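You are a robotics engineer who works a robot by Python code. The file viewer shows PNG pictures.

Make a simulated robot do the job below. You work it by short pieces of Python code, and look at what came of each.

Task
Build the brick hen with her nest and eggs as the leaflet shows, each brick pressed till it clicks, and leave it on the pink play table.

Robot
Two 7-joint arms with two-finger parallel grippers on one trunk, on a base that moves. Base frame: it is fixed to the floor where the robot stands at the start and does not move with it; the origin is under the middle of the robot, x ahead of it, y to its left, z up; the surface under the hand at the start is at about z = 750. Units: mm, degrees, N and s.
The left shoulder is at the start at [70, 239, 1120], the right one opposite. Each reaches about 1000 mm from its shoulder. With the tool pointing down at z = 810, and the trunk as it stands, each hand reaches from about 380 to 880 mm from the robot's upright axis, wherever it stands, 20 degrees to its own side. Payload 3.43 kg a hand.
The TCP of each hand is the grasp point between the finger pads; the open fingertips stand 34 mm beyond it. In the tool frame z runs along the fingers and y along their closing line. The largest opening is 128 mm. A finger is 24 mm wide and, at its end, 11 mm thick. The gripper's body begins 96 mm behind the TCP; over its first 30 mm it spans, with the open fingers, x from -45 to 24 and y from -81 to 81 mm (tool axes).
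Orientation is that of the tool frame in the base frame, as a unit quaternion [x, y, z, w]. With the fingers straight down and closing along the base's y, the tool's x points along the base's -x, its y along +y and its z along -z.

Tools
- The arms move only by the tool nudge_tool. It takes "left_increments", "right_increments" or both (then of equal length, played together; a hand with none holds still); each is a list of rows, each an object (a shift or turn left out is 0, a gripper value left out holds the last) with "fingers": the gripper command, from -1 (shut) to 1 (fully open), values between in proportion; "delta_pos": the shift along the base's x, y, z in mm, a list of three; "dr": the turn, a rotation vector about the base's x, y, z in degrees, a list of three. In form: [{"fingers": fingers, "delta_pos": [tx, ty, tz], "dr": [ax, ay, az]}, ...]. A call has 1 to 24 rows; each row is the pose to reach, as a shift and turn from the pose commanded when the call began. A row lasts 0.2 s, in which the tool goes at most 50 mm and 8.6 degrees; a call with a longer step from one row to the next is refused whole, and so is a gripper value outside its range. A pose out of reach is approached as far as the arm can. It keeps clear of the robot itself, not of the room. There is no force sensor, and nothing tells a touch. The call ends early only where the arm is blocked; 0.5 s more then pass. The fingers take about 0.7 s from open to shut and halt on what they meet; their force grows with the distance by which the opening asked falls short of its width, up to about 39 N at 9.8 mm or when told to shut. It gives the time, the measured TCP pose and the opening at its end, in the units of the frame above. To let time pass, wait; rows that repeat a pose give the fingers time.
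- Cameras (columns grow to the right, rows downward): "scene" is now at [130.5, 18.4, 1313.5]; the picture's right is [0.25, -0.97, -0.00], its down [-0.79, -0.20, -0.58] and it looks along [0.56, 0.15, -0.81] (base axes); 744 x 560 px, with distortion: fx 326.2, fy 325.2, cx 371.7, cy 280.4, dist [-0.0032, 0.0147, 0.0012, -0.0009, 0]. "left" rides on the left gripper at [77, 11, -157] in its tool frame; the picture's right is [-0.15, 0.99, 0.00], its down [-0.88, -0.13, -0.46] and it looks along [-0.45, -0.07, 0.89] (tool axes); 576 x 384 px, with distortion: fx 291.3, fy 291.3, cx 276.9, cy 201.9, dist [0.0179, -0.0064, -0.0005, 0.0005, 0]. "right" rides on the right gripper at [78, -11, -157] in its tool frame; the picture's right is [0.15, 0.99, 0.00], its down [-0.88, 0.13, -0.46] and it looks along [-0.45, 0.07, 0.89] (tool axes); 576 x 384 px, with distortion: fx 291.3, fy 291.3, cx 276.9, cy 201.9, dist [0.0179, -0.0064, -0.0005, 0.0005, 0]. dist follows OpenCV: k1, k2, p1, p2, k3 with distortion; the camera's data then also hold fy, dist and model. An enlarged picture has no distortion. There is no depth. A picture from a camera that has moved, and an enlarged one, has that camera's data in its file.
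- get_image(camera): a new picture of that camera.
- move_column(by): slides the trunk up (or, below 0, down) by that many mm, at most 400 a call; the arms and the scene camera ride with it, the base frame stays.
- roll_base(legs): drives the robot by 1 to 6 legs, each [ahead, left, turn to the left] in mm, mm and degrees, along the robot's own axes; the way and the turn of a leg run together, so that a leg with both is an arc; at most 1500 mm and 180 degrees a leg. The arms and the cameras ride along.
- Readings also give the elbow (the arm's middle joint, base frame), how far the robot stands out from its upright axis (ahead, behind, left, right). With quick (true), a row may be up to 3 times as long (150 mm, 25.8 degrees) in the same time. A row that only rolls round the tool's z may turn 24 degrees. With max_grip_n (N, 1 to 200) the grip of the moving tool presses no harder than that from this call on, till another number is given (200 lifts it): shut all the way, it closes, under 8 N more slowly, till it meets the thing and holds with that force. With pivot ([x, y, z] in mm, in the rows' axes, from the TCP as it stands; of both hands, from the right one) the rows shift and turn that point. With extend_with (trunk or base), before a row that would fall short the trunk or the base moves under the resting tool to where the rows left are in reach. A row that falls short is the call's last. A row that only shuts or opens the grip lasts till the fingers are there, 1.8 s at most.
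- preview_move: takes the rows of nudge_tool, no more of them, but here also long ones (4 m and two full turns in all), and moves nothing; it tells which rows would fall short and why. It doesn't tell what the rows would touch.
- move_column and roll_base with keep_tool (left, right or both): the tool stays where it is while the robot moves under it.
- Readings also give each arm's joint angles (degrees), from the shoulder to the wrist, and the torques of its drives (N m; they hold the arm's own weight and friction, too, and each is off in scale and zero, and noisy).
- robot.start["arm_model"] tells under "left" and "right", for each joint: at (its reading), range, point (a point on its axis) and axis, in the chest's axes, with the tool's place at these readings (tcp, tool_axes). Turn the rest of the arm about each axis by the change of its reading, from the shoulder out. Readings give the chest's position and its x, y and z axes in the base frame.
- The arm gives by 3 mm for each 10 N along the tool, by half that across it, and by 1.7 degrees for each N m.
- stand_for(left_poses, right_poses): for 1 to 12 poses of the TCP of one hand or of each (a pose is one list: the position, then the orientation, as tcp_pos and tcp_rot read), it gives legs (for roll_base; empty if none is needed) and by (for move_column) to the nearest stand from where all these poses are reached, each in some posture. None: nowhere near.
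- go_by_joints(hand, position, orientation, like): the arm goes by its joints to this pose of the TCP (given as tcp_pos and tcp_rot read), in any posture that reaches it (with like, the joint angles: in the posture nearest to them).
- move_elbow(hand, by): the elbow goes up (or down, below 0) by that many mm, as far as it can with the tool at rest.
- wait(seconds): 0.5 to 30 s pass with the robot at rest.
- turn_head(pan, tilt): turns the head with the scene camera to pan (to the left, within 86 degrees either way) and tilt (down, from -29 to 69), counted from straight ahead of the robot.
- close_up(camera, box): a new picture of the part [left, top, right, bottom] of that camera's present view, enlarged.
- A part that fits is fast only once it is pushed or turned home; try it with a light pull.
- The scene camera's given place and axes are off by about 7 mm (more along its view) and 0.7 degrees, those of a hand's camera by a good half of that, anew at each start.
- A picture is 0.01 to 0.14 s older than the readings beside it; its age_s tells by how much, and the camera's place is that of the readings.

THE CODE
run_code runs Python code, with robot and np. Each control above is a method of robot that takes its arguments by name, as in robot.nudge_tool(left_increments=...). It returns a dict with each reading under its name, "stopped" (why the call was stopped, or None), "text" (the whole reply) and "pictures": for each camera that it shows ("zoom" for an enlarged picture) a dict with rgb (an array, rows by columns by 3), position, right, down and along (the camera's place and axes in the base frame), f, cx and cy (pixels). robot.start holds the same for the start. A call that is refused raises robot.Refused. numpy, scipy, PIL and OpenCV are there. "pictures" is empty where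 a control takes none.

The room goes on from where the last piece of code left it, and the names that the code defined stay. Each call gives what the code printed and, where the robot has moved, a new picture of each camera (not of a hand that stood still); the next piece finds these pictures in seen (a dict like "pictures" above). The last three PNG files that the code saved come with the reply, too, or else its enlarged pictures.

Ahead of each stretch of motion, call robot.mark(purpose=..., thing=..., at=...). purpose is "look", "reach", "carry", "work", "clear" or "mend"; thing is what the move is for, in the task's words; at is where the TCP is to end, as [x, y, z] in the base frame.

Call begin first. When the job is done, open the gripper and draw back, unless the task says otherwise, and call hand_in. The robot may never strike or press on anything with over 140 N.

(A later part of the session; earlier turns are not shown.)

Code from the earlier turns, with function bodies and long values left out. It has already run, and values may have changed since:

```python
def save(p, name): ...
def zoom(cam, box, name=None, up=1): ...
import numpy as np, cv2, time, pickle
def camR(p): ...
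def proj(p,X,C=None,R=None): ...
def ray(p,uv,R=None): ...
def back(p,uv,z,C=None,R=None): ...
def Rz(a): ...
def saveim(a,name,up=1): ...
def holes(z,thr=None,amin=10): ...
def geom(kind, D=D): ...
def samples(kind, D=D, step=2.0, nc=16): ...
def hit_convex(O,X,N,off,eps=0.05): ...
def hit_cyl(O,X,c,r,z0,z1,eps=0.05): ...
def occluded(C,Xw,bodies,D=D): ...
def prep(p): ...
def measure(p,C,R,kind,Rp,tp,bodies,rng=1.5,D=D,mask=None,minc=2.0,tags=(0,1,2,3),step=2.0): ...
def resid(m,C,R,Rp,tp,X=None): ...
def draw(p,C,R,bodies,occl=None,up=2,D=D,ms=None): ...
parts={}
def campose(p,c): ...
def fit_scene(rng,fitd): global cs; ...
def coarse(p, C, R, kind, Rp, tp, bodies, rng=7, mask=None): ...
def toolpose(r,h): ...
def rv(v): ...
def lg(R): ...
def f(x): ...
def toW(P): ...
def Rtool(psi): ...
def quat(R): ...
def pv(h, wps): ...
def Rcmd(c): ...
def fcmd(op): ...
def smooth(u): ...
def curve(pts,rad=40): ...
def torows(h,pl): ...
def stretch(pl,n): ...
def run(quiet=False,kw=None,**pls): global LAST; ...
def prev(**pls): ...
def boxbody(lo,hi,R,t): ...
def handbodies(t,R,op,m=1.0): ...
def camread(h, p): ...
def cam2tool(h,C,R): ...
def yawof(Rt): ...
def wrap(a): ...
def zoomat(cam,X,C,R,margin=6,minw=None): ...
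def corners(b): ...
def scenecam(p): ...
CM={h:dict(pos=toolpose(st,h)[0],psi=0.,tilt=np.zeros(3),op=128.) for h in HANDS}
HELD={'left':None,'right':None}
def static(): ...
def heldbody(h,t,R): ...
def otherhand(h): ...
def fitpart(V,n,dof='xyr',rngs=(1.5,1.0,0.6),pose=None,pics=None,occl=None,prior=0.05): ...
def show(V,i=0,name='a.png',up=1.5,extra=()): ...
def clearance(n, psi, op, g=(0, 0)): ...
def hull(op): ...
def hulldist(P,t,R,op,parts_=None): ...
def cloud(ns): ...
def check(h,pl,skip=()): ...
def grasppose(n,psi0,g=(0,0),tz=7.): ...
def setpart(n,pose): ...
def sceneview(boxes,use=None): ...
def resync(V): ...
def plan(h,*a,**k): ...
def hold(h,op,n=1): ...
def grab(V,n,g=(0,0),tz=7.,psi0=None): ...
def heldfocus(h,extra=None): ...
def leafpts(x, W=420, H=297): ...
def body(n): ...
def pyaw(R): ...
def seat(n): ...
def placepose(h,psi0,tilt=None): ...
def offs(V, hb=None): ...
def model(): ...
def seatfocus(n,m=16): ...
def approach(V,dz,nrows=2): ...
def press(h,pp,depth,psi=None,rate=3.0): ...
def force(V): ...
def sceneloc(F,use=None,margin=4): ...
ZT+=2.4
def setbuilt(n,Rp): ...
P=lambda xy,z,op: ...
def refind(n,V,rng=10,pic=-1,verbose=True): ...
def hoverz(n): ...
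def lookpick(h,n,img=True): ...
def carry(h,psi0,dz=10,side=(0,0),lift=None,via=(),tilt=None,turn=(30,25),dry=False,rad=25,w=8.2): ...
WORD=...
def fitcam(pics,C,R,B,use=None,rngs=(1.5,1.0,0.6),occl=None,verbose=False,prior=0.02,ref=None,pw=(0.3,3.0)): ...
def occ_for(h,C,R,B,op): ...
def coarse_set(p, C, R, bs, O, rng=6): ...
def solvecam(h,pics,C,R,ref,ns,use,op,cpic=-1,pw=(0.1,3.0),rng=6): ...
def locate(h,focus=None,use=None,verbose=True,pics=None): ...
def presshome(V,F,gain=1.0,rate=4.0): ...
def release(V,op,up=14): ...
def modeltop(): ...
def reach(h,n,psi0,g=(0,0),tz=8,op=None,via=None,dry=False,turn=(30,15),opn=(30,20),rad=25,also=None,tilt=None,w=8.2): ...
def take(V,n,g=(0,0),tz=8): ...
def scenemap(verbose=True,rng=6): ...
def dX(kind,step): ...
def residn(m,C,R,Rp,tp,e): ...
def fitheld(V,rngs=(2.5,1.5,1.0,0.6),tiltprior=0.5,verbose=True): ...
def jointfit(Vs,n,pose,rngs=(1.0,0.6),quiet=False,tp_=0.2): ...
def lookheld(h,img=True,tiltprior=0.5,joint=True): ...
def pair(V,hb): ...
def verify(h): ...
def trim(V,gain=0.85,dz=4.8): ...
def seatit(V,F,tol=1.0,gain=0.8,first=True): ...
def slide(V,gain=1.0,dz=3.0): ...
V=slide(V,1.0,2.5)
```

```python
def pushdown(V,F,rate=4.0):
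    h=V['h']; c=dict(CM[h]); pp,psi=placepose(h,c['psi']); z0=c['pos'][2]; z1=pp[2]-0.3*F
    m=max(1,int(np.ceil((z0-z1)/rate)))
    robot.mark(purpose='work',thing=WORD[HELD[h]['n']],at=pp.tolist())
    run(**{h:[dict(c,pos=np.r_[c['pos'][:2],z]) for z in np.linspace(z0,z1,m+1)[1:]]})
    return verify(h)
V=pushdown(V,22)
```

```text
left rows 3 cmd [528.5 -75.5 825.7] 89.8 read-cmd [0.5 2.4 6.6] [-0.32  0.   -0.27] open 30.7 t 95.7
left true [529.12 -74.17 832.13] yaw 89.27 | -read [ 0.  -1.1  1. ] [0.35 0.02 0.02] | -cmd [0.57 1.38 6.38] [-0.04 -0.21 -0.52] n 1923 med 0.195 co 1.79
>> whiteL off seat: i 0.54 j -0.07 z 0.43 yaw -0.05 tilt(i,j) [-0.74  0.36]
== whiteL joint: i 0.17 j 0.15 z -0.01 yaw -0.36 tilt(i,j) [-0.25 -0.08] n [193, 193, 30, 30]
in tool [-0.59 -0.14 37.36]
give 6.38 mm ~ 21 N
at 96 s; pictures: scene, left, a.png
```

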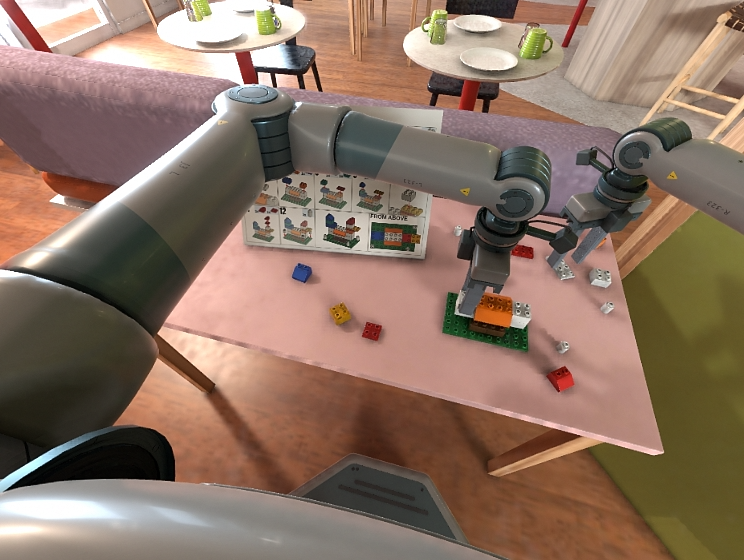

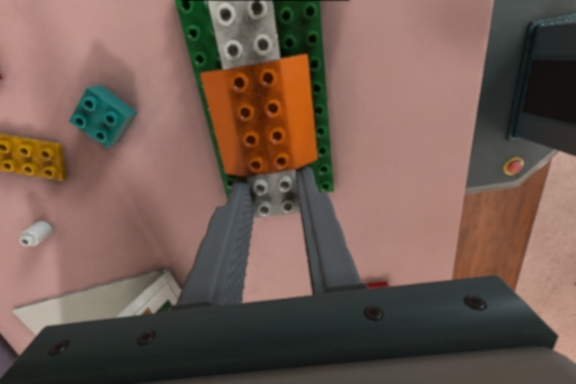

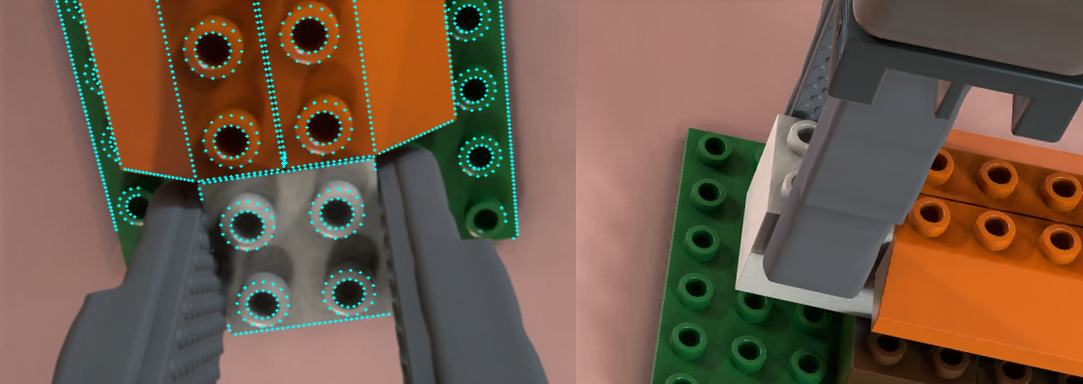

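```python
lib18=r'''
def takethin(V,n,g=(0,0),tz=1.4):
    h=V['h']; assert V['ok']; resync(V)
    gp,psi=grasppose(n,CM[h]['psi'],g,tz)
    robot.mark(purpose='reach',thing=WORD[n],at=gp.tolist())
    run(**{h:plan(h,[gp],psi,v=14,v0=10,v1=3,acc=4,turn=(0,8))})
    V=locate(h,[corners(body(n))]); e=V['t'][2]-34-ZT; print('tips over table %.2f'%e)
    resync(V); c=CM[h]; rows=[]
    if not 0.8<e<2.0: rows=[dict(c,pos=np.r_[c['pos'][:2],gp[2]])]*2
    rows.append(dict(rows[-1] if rows else c,op=0.))
    run(**{h:rows}); k,Rp,tp=body(n); Rt=Rcmd(CM[h]); t=(tp-CM[h]['pos'])@Rt; t[1]=0
    HELD[h]=dict(n=n,R=Rt.T@Rp,t=t)
    V=locate(h,[heldfocus(h)]); hb=fitheld(V); resync(V); print('tips over table %.2f'%(V['t'][2]-34-ZT))
    show(V,0,'a.png',1.0,[hb]); return V
'''
open('lib18.py','w').write(lib18); exec(lib18)
release(V,42)
VL=reach('left','bslope',-10,g=(-2,0),op=48,via=[CM['left']['pos']+[0,0,45],np.array([535,230,885.]),np.array([548,272,855])])
VR=lookpick('right','wplate')
VR=takethin(VR,'wplate')
pl=carry('right',-91,dz=9,dry=True)
```

```text
left: rows 16 leaflet 55 parts 0.0 (row 1) | every row is in reach
finger room (np.float64(81.3), 'spare') leaflet at grasp 47
left rows 16 cmd [549.3 272.1 817.2] -9.6 read-cmd [0.6 3.2 2.2] [-0.24 -0.1   0.16] open 47.3 t 101.2
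left true [550.3  276.02 819.19] yaw -9.54 | -read [0.9 1.  0.9] [ 0.03 -0.02 -0.  ] | -cmd [1.01 3.95 2.01] [-0.27  0.02  0.02] n 601 med 0.201 co 1.49
bslope [-0.03  0.01 -0.35] (606, 0.122)
right true [ 710.16 -275.66  805.5 ] yaw -153.24 | -read [ 3.7 -1.9  0.4] [ 0.01  0.19 -0.04] | -cmd [-0.15  1.25  1.12] [-0.03  0.32  0.22] n 1670 med 0.191 co 1.73
wplate [-0.01 -0.06  0.01] (962, 0.121)
right rows 3 cmd [ 710.3 -277.   785.4] -153.4 read-cmd [-2.2 -1.   0.3] [-0.11  0.45  0.37] open 48.2 t 102.1
right true [ 709.59 -277.53  785.67] yaw -153.23 | -read [ 2.3 -0.  -0.8] [ 0.05 -0.   -0.09] | -cmd [-0.7  -0.51  0.29] [-0.09  0.13  0.21] n 1391 med 0.144 co 1.7
tips over table 1.69
right rows 1 cmd [ 709.6 -277.5  785.7] -153.2 read-cmd [-1.6 -0.9 -0.1] [-0.19  0.31  0.16] open 30.8 t 102.6
right true [ 709.69 -278.08  785.81] yaw -153.21 | -read [ 3.9 -1.   0.5] [0.05 0.17 0.04] | -cmd [ 0.1  -0.54  0.14] [-0.04  0.16  0.02] n 675 med 0.184 co 1.77
held wplate chg [ 0.06  0.1   0.5   0.09 -0.01  0.05  0.07 -0.03 -0.02] n 406 med 0.057 | z 0.64 tilt [ 0.15 -0.05] | in tool [ 0.96 -0.07 35.19]
tips over table 1.83
right: rows 12 leaflet 178 parts 6.2 (row 12) held [31, 42, 69, 81, 82, 73, 64, 43, 27, 26, 17, 5] | every row is in reach
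at 103 s; pictures: scene, right, left, a.png
```

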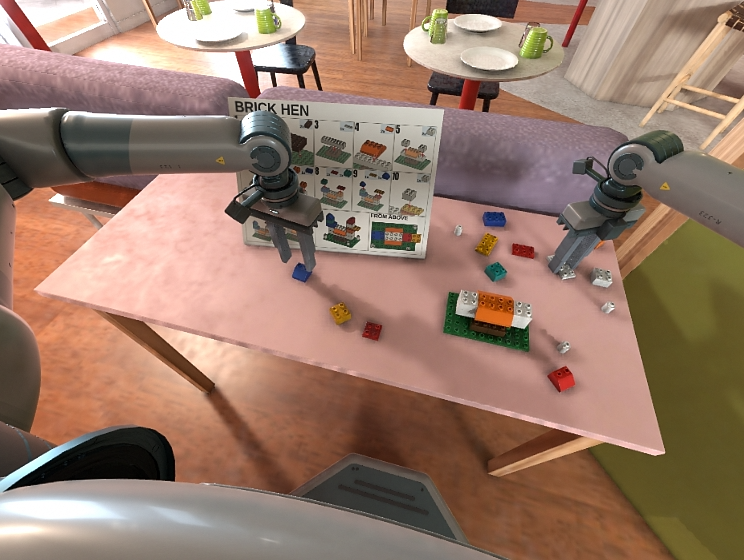

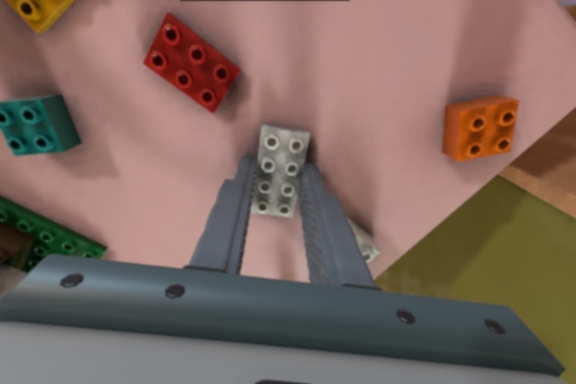

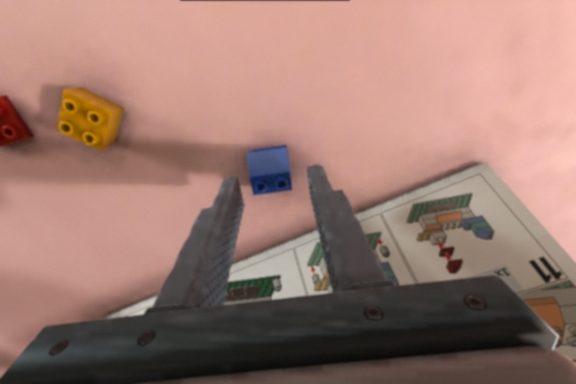

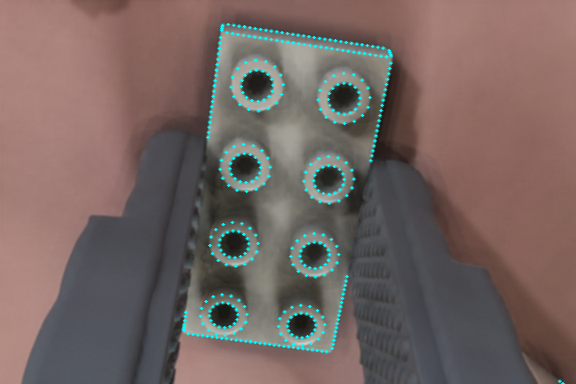

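```python
lib19=r'''
def touch(V,dz=2.8,gain=0.9):
    h=V['h']; resync(V); c=CM[h]; pp,psi=placepose(h,c['psi']); xy=c['pos'][:2]+gain*(pp[:2]-c['pos'][:2])
    z0=c['pos'][2]
    run(**{h:[dict(c,pos=np.r_[xy,min(z0,pp[2]+6.5)],psi=psi),dict(c,pos=np.r_[xy,pp[2]+4.5],psi=psi),dict(c,pos=np.r_[xy,pp[2]+dz],psi=psi)]})
    V=lookheld(h); force(V); return V
def aligned(V,tol=0.5):
    d,dy=V['off']; k=parts[HELD[V['h']]['n']]['kind']
    return max(abs(d[:2]))<tol and abs(dy)<(0.8 if max(k[1:])>2 else 1.3)
def seatit(V,F,tol=0.55,first=True,tries=2):
    if first: V=touch(V)
    for k in range(tries):
        if not aligned(V,tol): V=slide(V,0.9,2.6)
    if not aligned(V,tol): print('not aligned, no press'); return V
    z0=V['t'][2]; V=pushdown(V,F); print('hand went down %.2f'%(z0-V['t'][2])); return V
'''
open('lib19.py','w').write(lib19); exec(lib19)
carry('right',-91,dz=9)
V=lookheld('right')
```

```text
right: rows 12 leaflet 178 parts 6.2 (row 12) held [31, 42, 69, 81, 82, 73, 64, 43, 27, 26, 17, 5] | every row is in reach
right rows 12 cmd [ 528.8 -122.4  858.2] -90.4 read-cmd [-1.  -0.9 -3.8] [ 0.24  0.24 -0.35] open 30.8 t 106.4
right true [ 528.61 -121.4   855.21] yaw -91.0 | -read [ 0.9  1.1 -1. ] [ 0.16 -0.06 -0.26] | -cmd [-0.24  0.99 -2.95] [ 0.41  0.18 -0.62] n 2167 med 0.204 co 1.65
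>> wplate off seat: i -1.21 j -0.34 z 5.86 yaw -0.64 tilt(i,j) [0.59 0.05]
== wplate joint: i -1.15 j -0.38 z 5.72 yaw -0.65 tilt(i,j) [0.32 0.34] n [407, 407, 241, 241]
in tool [ 0.86 -0.09 35.52]
at 106 s; pictures: scene, right, a.png
```

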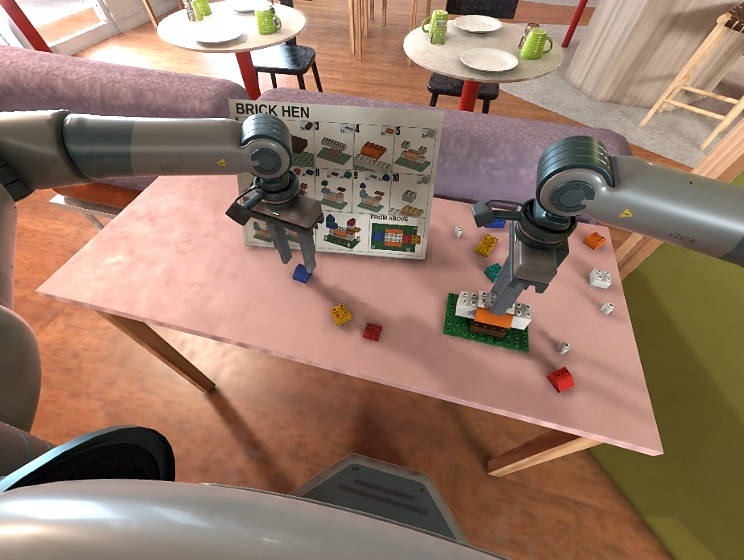

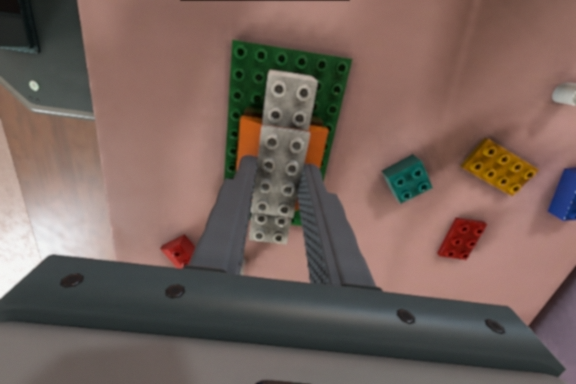

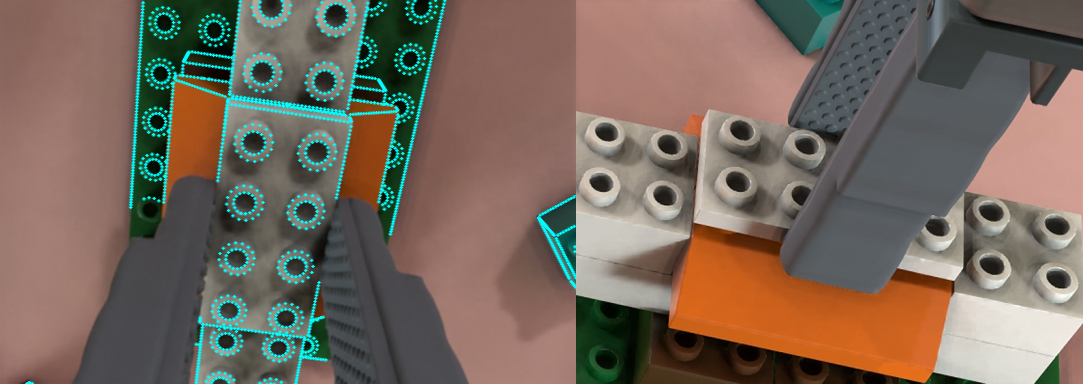

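```python
V=seatit(V,46)
```

```text
right rows 3 cmd [ 528.8 -122.2  852.3] -90.4 read-cmd [-1.3 -1.3  1.7] [0.16 0.16 0.35] open 30.8 t 107.3
right true [ 528.79 -121.41  853.86] yaw -90.34 | -read [0.8 0.5 0.8] [ 0.14 -0.06 -0.17] | -cmd [-0.06  0.8   1.55] [0.39 0.14 0.01] n 2188 med 0.194 co 1.68
>> wplate off seat: i -1.10 j -0.13 z 4.40 yaw 0.01 tilt(i,j) [0.43 0.01]
== wplate joint: i -1.12 j -0.16 z 4.35 yaw -0.03 tilt(i,j) [0.27 0.18] n [408, 405, 243, 243]
in tool [ 0.85 -0.07 35.53]
give 1.55 mm ~ 5 N
right rows 1 cmd [ 528.9 -123.   852.1] -90.3 read-cmd [-1.5 -0.5  1.9] [0.16 0.16 0.41] open 30.8 t 107.7
right true [ 528.74 -121.33  853.77] yaw -90.34 | -read [0.8 0.6 0.7] [ 0.11 -0.08 -0.2 ] | -cmd [-0.17  1.67  1.67] [ 0.35  0.1  -0.01] n 2198 med 0.194 co 1.69
>> wplate off seat: i -1.22 j -0.16 z 4.43 yaw 0.03 tilt(i,j) [ 0.39 -0.11]
== wplate joint: i -1.20 j -0.20 z 4.32 yaw 0.00 tilt(i,j) [0.24 0.2 ] n [408, 406, 242, 242]
in tool [ 0.88 -0.08 35.48]
give 1.67 mm ~ 6 N
right rows 1 cmd [ 529.  -123.9  852.1] -90.3 read-cmd [0.1 0.5 1.2] [0.24 0.08 0.33] open 30.8 t 108.3
right true [ 528.98 -122.62  853.25] yaw -90.41 | -read [ 0.6  0.8 -0.4] [ 0.12  0.03 -0.34] | -cmd [-0.05  1.26  1.19] [ 0.41  0.14 -0.08] n 2186 med 0.192 co 1.67
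>> wplate off seat: i -0.10 j 0.06 z 4.15 yaw -0.04 tilt(i,j) [ 0.61 -0.02]
== wplate joint: i 0.05 j 0.03 z 3.78 yaw -0.06 tilt(i,j) [0.32 0.29] n [408, 405, 244, 244]
in tool [ 0.88 -0.08 35.5 ]
give 1.19 mm ~ 4 N
right rows 5 cmd [ 529.  -123.9  835.7] -90.3 read-cmd [-1.6 -1.4 13.3] [ 0.08 -0.08  0.33] open 30.8 t 109.7
right true [ 528.81 -122.54  849.28] yaw -90.39 | -read [ 1.4  0.7 -0.9] [ 0.16  0.02 -0.29] | -cmd [-0.22  1.34 13.6 ] [ 0.34 -0.13 -0.06] n 2207 med 0.202 co 1.68
>> wplate off seat: i -0.07 j 0.02 z 0.15 yaw -0.03 tilt(i,j) [ 0.07 -0.14]
== wplate joint: i 0.00 j -0.01 z -0.03 yaw -0.06 tilt(i,j) [-0.17  0.09] n [407, 408, 228, 228]
in tool [ 0.89 -0.11 35.34]
give 13.60 mm ~ 45 N
hand went down 3.97
at 110 s; pictures: scene, right, a.png
```

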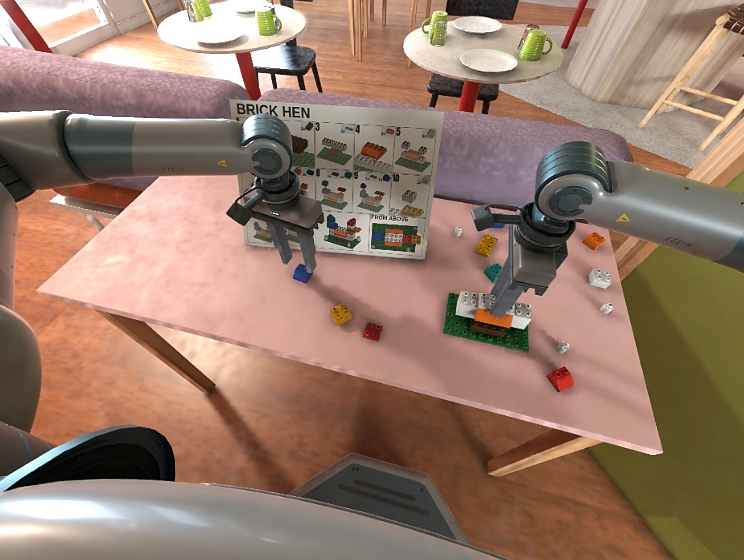

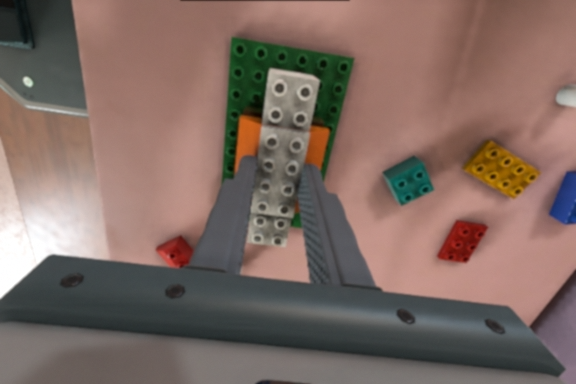

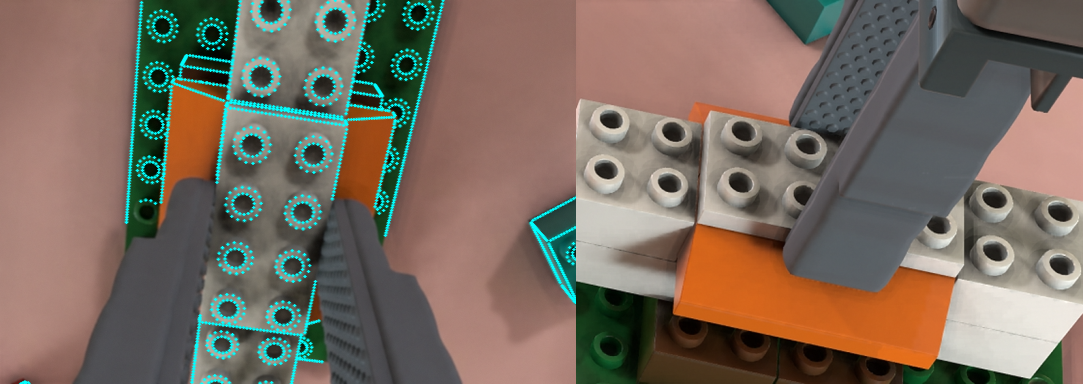

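```python
release(V,42)
V=reach('right','orange',-133,op=48)
V=take(V,'orange',(0,0),7)
carry('right',-91,dz=11,side=(4,0))
V=lookheld('right')
```

```text
right: rows 13 leaflet 172 parts 0.0 (row 1) | every row is in reach
finger room (np.float64(63.5), 'whiteR') leaflet at grasp 300
right rows 13 cmd [ 809.2 -359.6  817.2] -133.1 read-cmd [ 2.2 -3.5  0.4] [ 0.15 -0.06  0.52] open 47.6 t 114.7
right true [ 813.53 -361.56  817.89] yaw -132.65 | -read [ 2.4 -0.1 -0.8] [-0.05  0.02  0.17] | -cmd [ 4.37 -1.93  0.71] [ 0.11 -0.09  0.49] n 681 med 0.134 co 1.52
orange [ 0.01 -0.01  0.07] (627, 0.086)
right rows 5 cmd [ 809.2 -359.6  791. ] -133.1 read-cmd [-1.4  1.2  2.2] [ 0.11  0.05 -0.01] open 30.4 t 116.2
right true [ 808.78 -358.94  793.42] yaw -133.14 | -read [ 2.5 -0.3 -0.9] [-0.02 -0.02 -0.01] | -cmd [-0.39  0.71  2.44] [ 0.13  0.02 -0.07] n 115 med 0.157 co 1.45
held orange chg [ 0.02  0.14 -1.7   0.07 -0.27  0.1  -0.11 -0.04  0.01] n 256 med 0.05 | z 0.73 tilt [-0.25 -0.2 ] | in tool [ 0.15 -0.05 42.7 ]
tips over part bottom 8.70
right: rows 13 leaflet 210 parts 14.5 (row 13) held [77, 82, 98, 83, 76, 78, 89, 101, 64, 34, 29, 15, 6] | every row is in reach
right rows 13 cmd [ 528.3 -173.6  867.7] -90.6 read-cmd [-3.4  1.  -1.8] [-0.24  0.24 -0.  ] open 30.3 t 120.0
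right true [ 525.19 -171.66  865.  ] yaw -91.07 | -read [-1.6  2.  -0.9] [ 0.1  -0.05 -0.4 ] | -cmd [-3.16  1.92 -2.69] [ 0.06  0.05 -0.42] n 1979 med 0.202 co 1.76
>> orange off seat: i 2.20 j -3.26 z 7.88 yaw -0.55 tilt(i,j) [0.37 0.11]
== orange joint: i 2.17 j -3.22 z 8.02 yaw -0.44 tilt(i,j) [ 0.29 -0.  ] n [256, 256, 131, 131]
in tool [ 4.000e-02 -6.000e-02  4.299e+01]
at 120 s; pictures: scene, right, a.png
```

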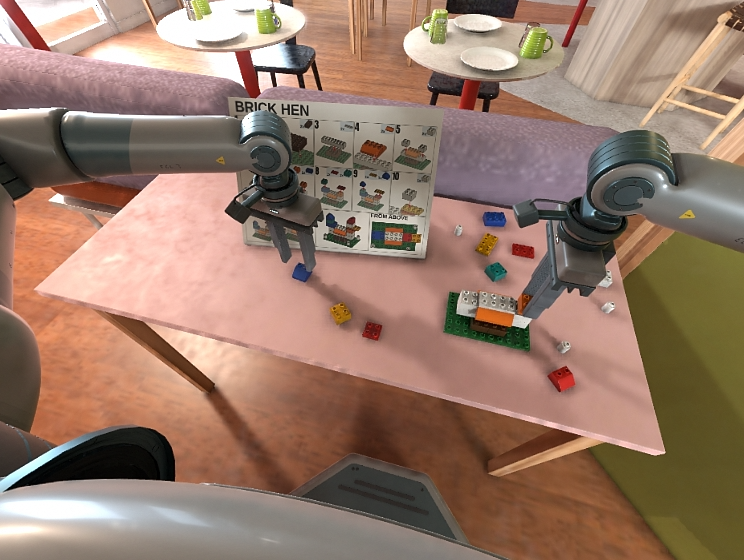

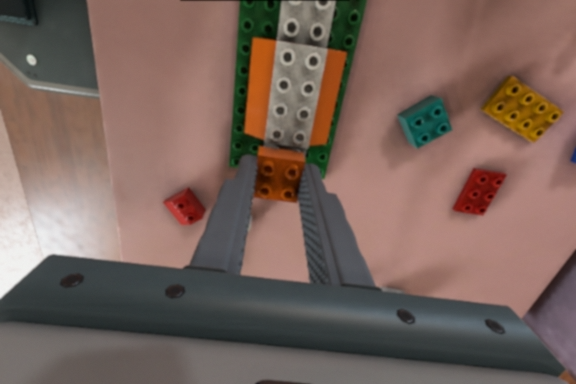

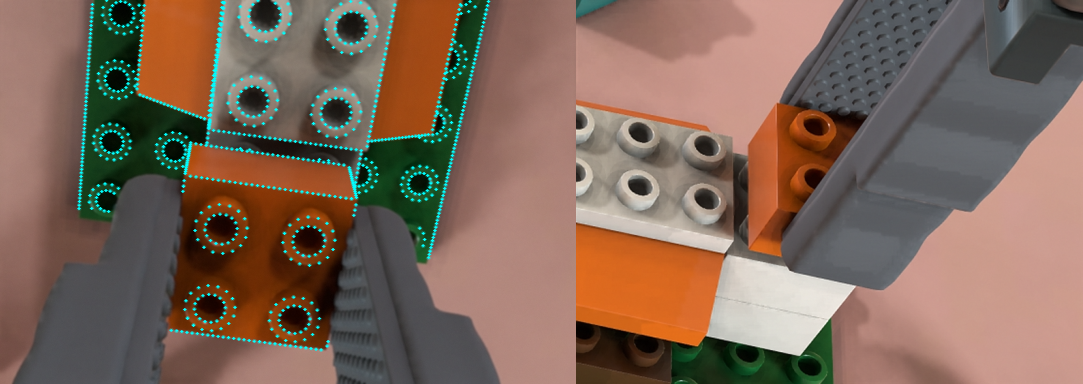

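```python
def touch(V,dz=2.8,gain=1.0):
    h=V['h']; resync(V); c=CM[h]; pp,psi=placepose(h,c['psi']); d=pp[:2]-c['pos'][:2]; z0=c['pos'][2]
    R_=lambda a,z: dict(c,pos=np.r_[c['pos'][:2]+a*gain*d,min(z0,pp[2]+z)],psi=psi)
    run(**{h:[R_(0.7,6.0),R_(1,5.2),R_(1,dz)]})
    V=lookheld(h); force(V); return V
V=seatit(V,28)
```

```text
right rows 3 cmd [ 528.4 -169.5  859.8] -90.6 read-cmd [ 0.  -0.7  1.6] [-0.16  0.16  0.63] open 30.3 t 120.8
right true [ 527.86 -169.04  860.75] yaw -90.59 | -read [-1.   2.3 -0.5] [ 0.12 -0.04 -0.46] | -cmd [-0.53  0.43  0.98] [ 0.03 -0.    0.03] n 1876 med 0.203 co 1.77
>> orange off seat: i -0.78 j -0.64 z 3.93 yaw -0.07 tilt(i,j) [0.98 0.16]
== orange joint: i -0.70 j -0.66 z 3.80 yaw -0.05 tilt(i,j) [0.87 0.24] n [225, 225, 99, 99]
in tool [ 0.29 -0.18 42.97]
give 0.98 mm ~ 3 N
right rows 1 cmd [ 529.  -170.1  859.6] -90.6 read-cmd [-1.1 -0.1  1.4] [-0.08  0.24  0.59] open 30.3 t 121.1
right true [ 528.32 -169.43  860.32] yaw -90.37 | -read [-0.1  1.9 -0.5] [ 0.09 -0.12 -0.25] | -cmd [-0.66  0.66  0.77] [ 0.08 -0.02  0.21] n 1830 med 0.201 co 1.79
>> orange off seat: i -0.48 j -0.20 z 3.57 yaw 0.10 tilt(i,j) [1.08 0.22]
== orange joint: i -0.28 j -0.18 z 3.30 yaw 0.19 tilt(i,j) [0.81 0.24] n [225, 224, 102, 102]
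in tool [ 0.22 -0.18 43.04]
give 0.77 mm ~ 3 N
right rows 3 cmd [ 529.  -170.1  848.6] -90.6 read-cmd [-0.2 -1.6  8.7] [-0.16  0.16  0.59] open 30.4 t 122.0
right true [ 528.35 -169.37  856.73] yaw -90.49 | -read [ 0.4  1.7 -0.9] [ 0.08 -0.13 -0.29] | -cmd [-0.64  0.72  8.11] [-0.04 -0.    0.1 ] n 1855 med 0.203 co 1.79
>> orange off seat: i -0.46 j -0.20 z -0.04 yaw 0.01 tilt(i,j) [0.99 0.25]
== orange joint: i -0.34 j -0.18 z -0.26 yaw 0.09 tilt(i,j) [0.9  0.26] n [223, 222, 97, 97]
in tool [ 0.3  -0.19 43.01]
give 8.11 mm ~ 27 N
hand went down 3.59
at 122 s; pictures: scene, right, a.png
```

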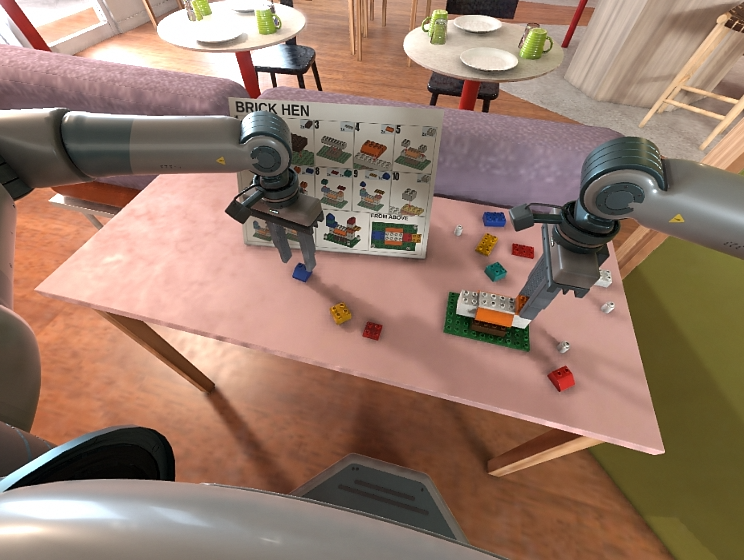

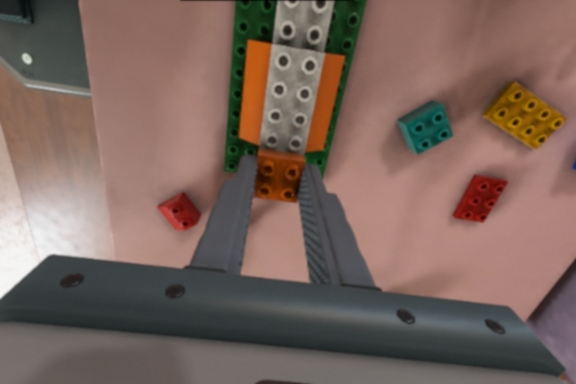

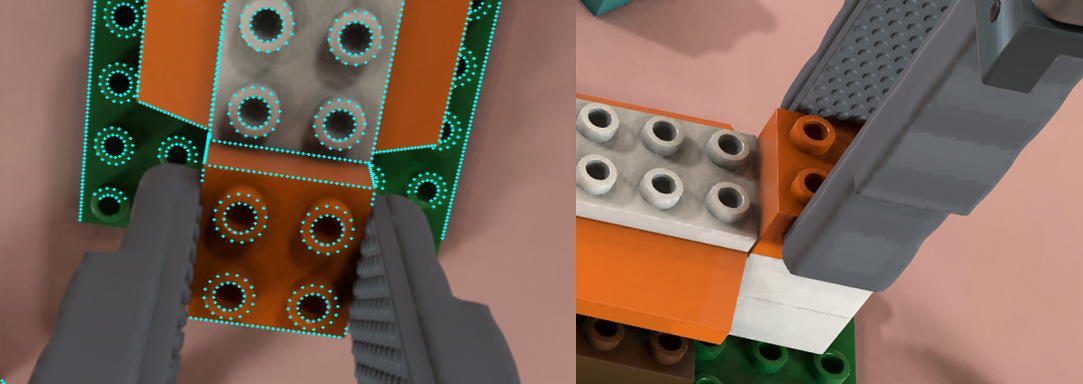

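```python
release(V,42)
VS=scenemap()
pl=reach('right','blue',-77,g=(6,0),op=46,dry=True)
```

```text
scene [-0.   0.2  0. ] [-0.02  0.01 -0.02]
refind green [ 1.38 -0.92  0.27] (4024, 0.133) 1.96
right: rows 11 leaflet 67 parts 0.0 (row 1) | every row is in reach
finger room (np.float64(17.3), 'yplate') leaflet at grasp 68
at 123 s; pictures: scene, right, 526_zoom.png, 527_zoom.png, 528_zoom.png
```

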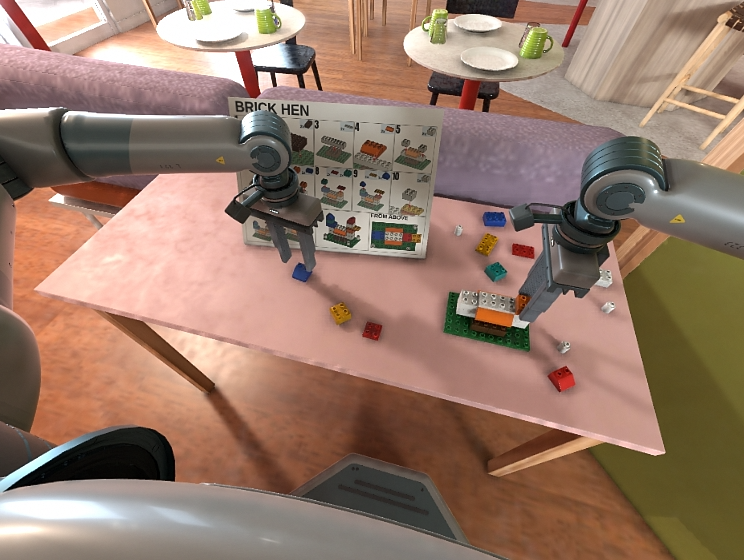

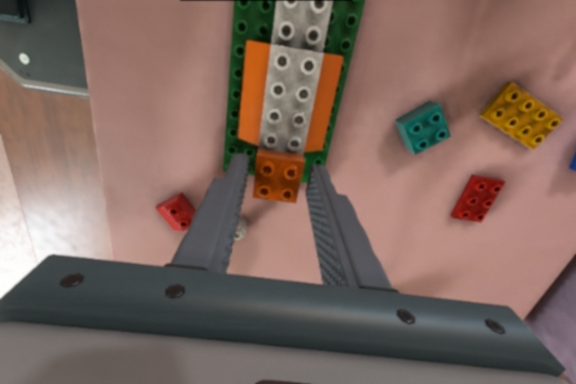

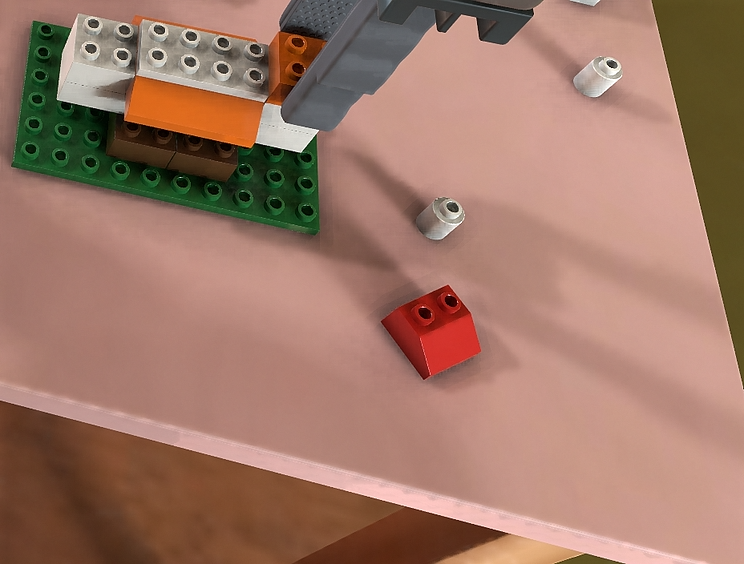

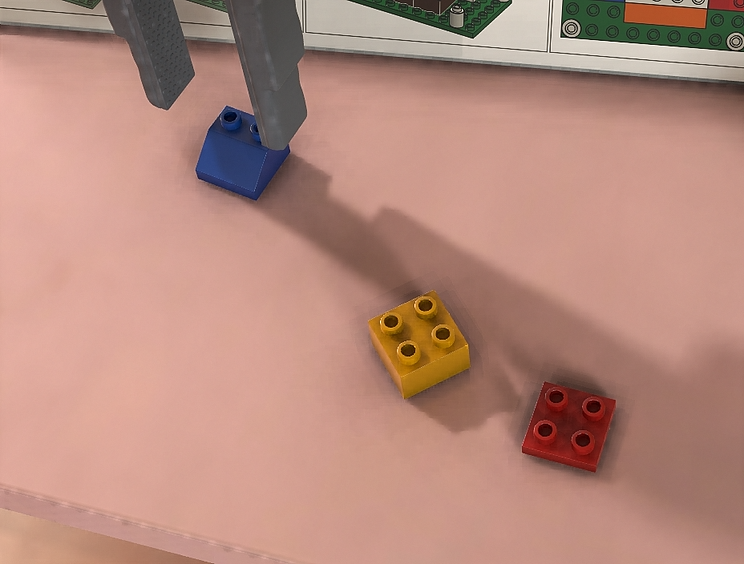

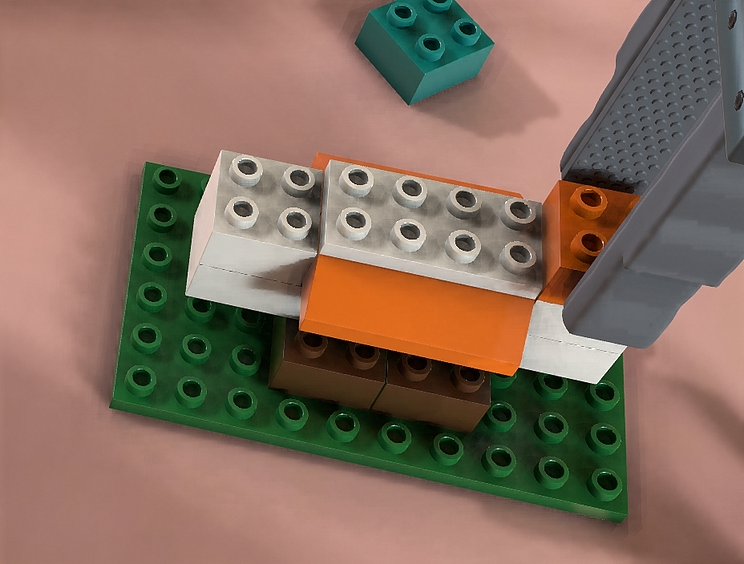

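```python
V=reach('right','blue',-77,g=(6,0),op=46)
V=take(V,'blue',(6,0),7)
carry('right',-91,dz=12,side=(-5,0))
V=lookheld('right')
```

```text
right: rows 11 leaflet 67 parts 0.0 (row 1) | every row is in reach
finger room (np.float64(17.3), 'yplate') leaflet at grasp 68
right rows 11 cmd [ 822.7 -133.1  817.2] -77.2 read-cmd [-1.8 -0.7 -0.5] [-0.04  0.32  0.41] open 46.2 t 125.9
right true [ 822.92 -133.31  816.62] yaw -76.97 | -read [ 1.3  0.8 -0.3] [-0.06 -0.01 -0.04] | -cmd [ 0.22 -0.22 -0.56] [0.05 0.21 0.27] n 1428 med 0.194 co 1.52
blue [0.03 0.01 0.02] (817, 0.113)
right rows 5 cmd [ 822.7 -133.1  791. ] -77.2 read-cmd [-2.3 -1.4  0.2] [-0.11  0.23  0.46] open 30.2 t 128.6
right true [ 822.85 -133.75  792.33] yaw -76.9 | -read [2.6 0.9 0.5] [0.02 0.   0.07] | -cmd [ 0.12 -0.67  1.35] [-0.02  0.25  0.33] n 752 med 0.207 co 1.62
held blue chg [-0.43  1.26  0.19 -0.07 -0.1   0.18 -0.05 -0.02 -0.02] n 350 med 0.049 | z 1.55 tilt [0.15 0.09] | in tool [ 7.31 -0.12 40.81]
tips over part bottom 6.81
right: rows 12 leaflet 58 parts 14.8 (row 12) held [32, 52, 87, 95, 89, 85, 82, 70, 39, 31, 17, 8] | every row is in reach
right rows 12 cmd [530.5 -68.7 866.8] -90.5 read-cmd [-0.6 -3.   1.7] [ 0.16 -0.   -0.19] open 30.2 t 131.7
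right true [530.58 -69.12 867.43] yaw -90.78 | -read [1.3 1.1 0.4] [ 0.04 -0.16 -0.08] | -cmd [ 0.05 -0.45  0.65] [ 0.13 -0.12 -0.32] n 1569 med 0.158 co 1.55
>> blue off seat: i -4.69 j 0.15 z 12.55 yaw -0.36 tilt(i,j) [ 0.16 -0.07]
== blue joint: i -4.61 j 0.17 z 12.30 yaw -0.33 tilt(i,j) [ 0.18 -0.08] n [349, 350, 208, 208]
in tool [ 7.28 -0.13 41.17]
at 132 s; pictures: scene, right, a.png
```

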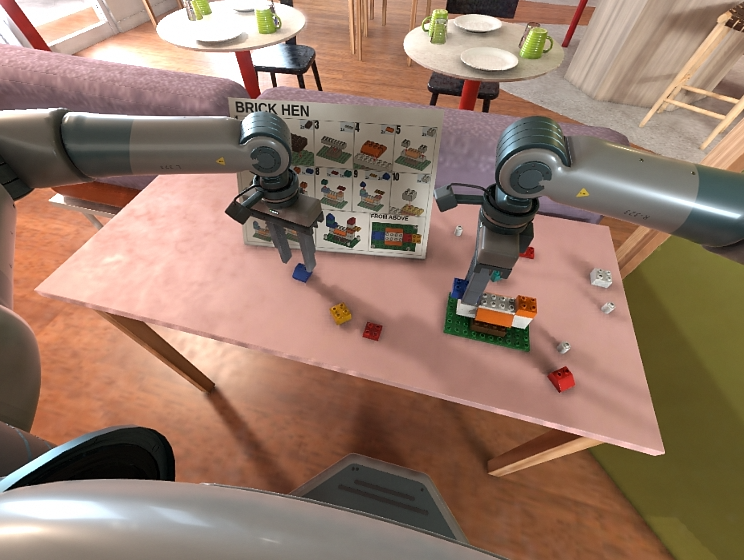

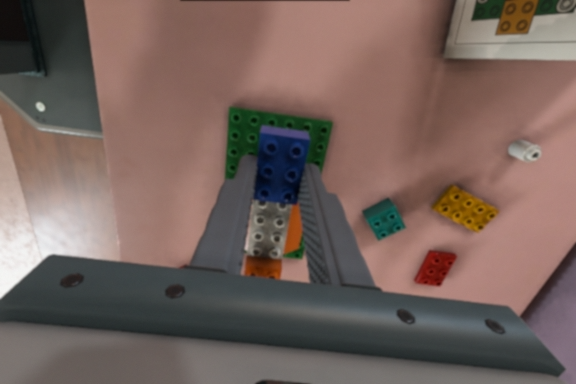

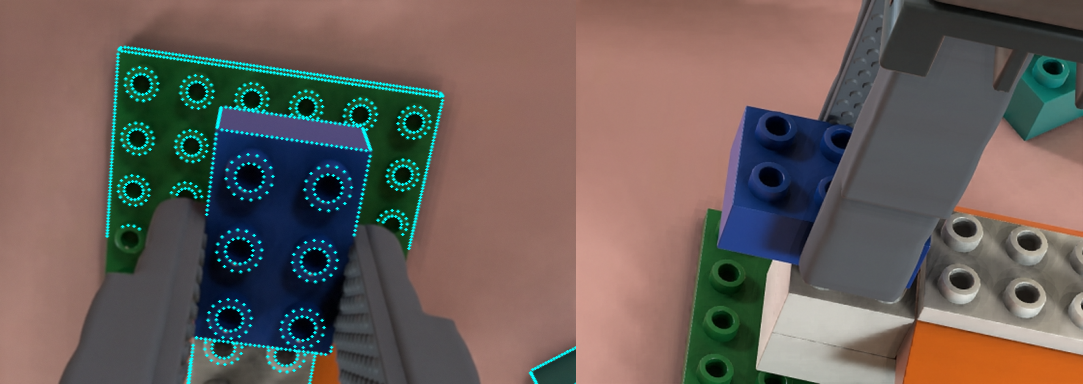

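```python
V=seatit(V,29)
```

```text
right rows 3 cmd [530.5 -73.6 858. ] -90.5 read-cmd [-1.3 -1.2  0.9] [ 0.16 -0.    0.37] open 30.2 t 132.6
right true [529.85 -73.34 859.1 ] yaw -90.24 | -read [ 1.5  1.2 -0.7] [ 0.   -0.01 -0.18] | -cmd [-0.67  0.3   1.15] [ 0.26 -0.02  0.21] n 1636 med 0.155 co 1.59
>> blue off seat: i -0.55 j -0.69 z 4.22 yaw 0.21 tilt(i,j) [0.25 0.01]
== blue joint: i -0.51 j -0.68 z 4.02 yaw 0.24 tilt(i,j) [ 0.26 -0.03] n [350, 349, 208, 209]
in tool [ 7.31 -0.13 41.14]
give 1.15 mm ~ 4 N
right rows 1 cmd [531.1 -73.9 857.7] -90.7 read-cmd [-2.4 -0.4  0.3] [0.16 0.16 0.59] open 30.2 t 133.2
right true [530.62 -73.78 857.91] yaw -90.42 | -read [ 3.2  1.5 -0.5] [ 0.1  -0.05 -0.24] | -cmd [-0.49  0.15  0.19] [0.23 0.11 0.25] n 1607 med 0.154 co 1.65
>> blue off seat: i -0.12 j 0.02 z 3.04 yaw 0.05 tilt(i,j) [0.23 0.12]
== blue joint: i -0.09 j 0.02 z 2.88 yaw 0.07 tilt(i,j) [0.26 0.1 ] n [350, 348, 209, 209]
in tool [ 7.35 -0.13 41.08]
give 0.19 mm ~ 1 N
right rows 3 cmd [531.1 -73.9 846.4] -90.7 read-cmd [-1.2 -0.9  9. ] [0.16 0.16 0.59] open 30.2 t 134.1
right true [530.67 -73.73 854.91] yaw -90.45 | -read [ 3.3  0.7 -0.3] [ 0.09 -0.02 -0.25] | -cmd [-0.44  0.2   8.55] [0.26 0.12 0.22] n 1559 med 0.158 co 1.69
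>> blue off seat: i -0.18 j 0.06 z -0.01 yaw 0.01 tilt(i,j) [0.31 0.16]
== blue joint: i -0.07 j 0.08 z -0.35 yaw 0.04 tilt(i,j) [0.29 0.11] n [350, 348, 206, 206]
in tool [ 7.26 -0.12 41.32]
give 8.55 mm ~ 29 N
hand went down 3.00
at 134 s; pictures: scene, right, a.png
```

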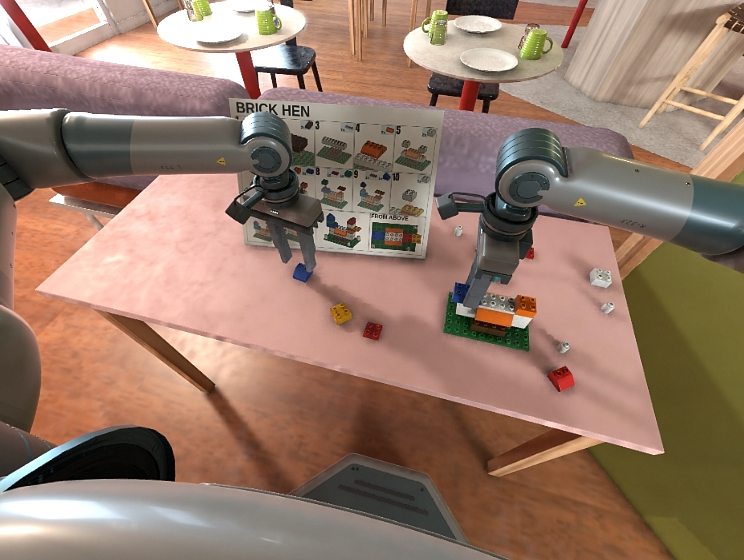

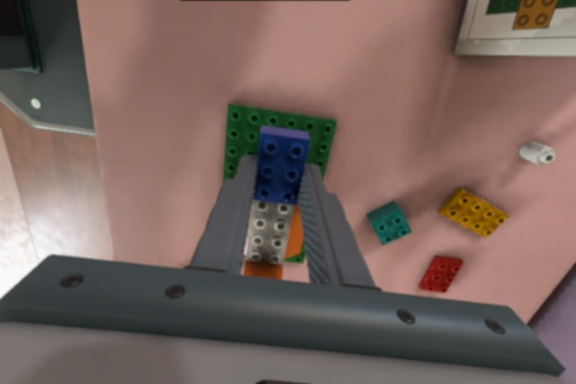

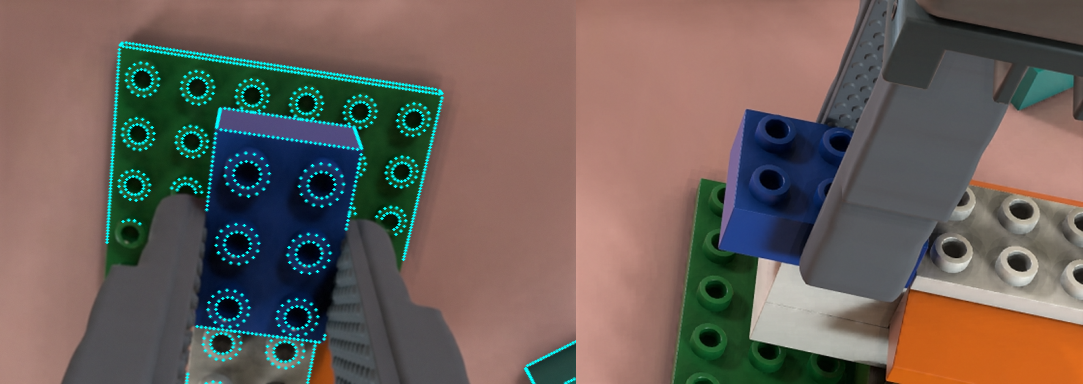

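```python
def gtool(n,psi0,gx):
    gp,psi=grasppose(n,psi0); return tuple((body(n)[1].T@Rtool(psi)@[gx,0,0])[:2])
release(V,42)
g=gtool('red3',-91,6.5); print(g)
V=reach('right','red3',-91,g=g,op=46)
V=takethin(V,'red3',g)
carry('right',-91,dz=11)
V=lookheld('right')
```

```text
(np.float64(-6.499999999999999), np.float64(-7.13750622502221e-18))
right: rows 10 leaflet 109 parts 0.0 (row 1) | every row is in reach
finger room (np.float64(38.2), 'yplate') leaflet at grasp 119
right rows 10 cmd [ 737.3 -190.1  804.4] -91.6 read-cmd [ 0.3 -0.   0.3] [ 0.16 -0.    0.19] open 46.6 t 137.6
right true [ 739.35 -188.79  804.84] yaw -91.64 | -read [1.8 0.8 1.7] [-0.03  0.07 -0.15] | -cmd [2.08 1.3  0.46] [0.18 0.14 0.  ] n 1243 med 0.165 co 1.48
red3 [ 0.04 -0.03 -0.06] (766, 0.109)
right rows 3 cmd [ 737.3 -190.1  785.4] -91.7 read-cmd [-3.2 -3.  -0.1] [ 0.16 -0.    0.24] open 46.6 t 138.5
right true [ 736.   -191.7   784.92] yaw -91.63 | -read [3.7 0.2 0.2] [ 0.01  0.08 -0.13] | -cmd [-1.32 -1.59 -0.46] [0.22 0.07 0.07] n 1170 med 0.145 co 1.75
tips over table 0.94
right rows 1 cmd [ 736.  -191.7  784.9] -91.6 read-cmd [-1.1 -0.4 -0.2] [0.24 0.08 0.18] open 30.8 t 139.7
right true [ 736.9  -191.53  785.09] yaw -91.6 | -read [ 2.1  1.8 -0. ] [-0.    0.   -0.01] | -cmd [0.9  0.17 0.17] [0.17 0.08 0.03] n 594 med 0.166 co 1.76
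held red3 chg [-0.06  0.36  0.86  0.22 -0.1  -0.   -0.07 -0.04 -0.02] n 311 med 0.046 | z 1.01 tilt [-0.02 -0.39] | in tool [-4.5  -0.07 34.08]
tips over table 1.11
right: rows 10 leaflet 120 parts 7.1 (row 10) held [36, 53, 85, 92, 87, 70, 38, 28, 20, 7] | every row is in reach
right rows 10 cmd [ 530.  -173.9  878.3] -90.2 read-cmd [-5.  -0.3  1.3] [ 0.08 -0.08 -0.11] open 30.8 t 142.1
right true [ 526.92 -174.66  879.03] yaw -90.78 | -read [ 1.5  0.  -1.2] [ 0.06  0.04 -0.3 ] | -cmd [-3.07 -0.8   0.77] [ 0.36 -0.03 -0.57] n 1949 med 0.223 co 1.71
>> red3 off seat: i 0.37 j -3.14 z 12.10 yaw -0.66 tilt(i,j) [ 0.75 -0.03]
== red3 joint: i 0.84 j -3.12 z 11.09 yaw -0.61 tilt(i,j) [0.34 0.14] n [312, 312, 138, 138]
in tool [-4.73 -0.09 34.73]
at 142 s; pictures: scene, right, a.png
```

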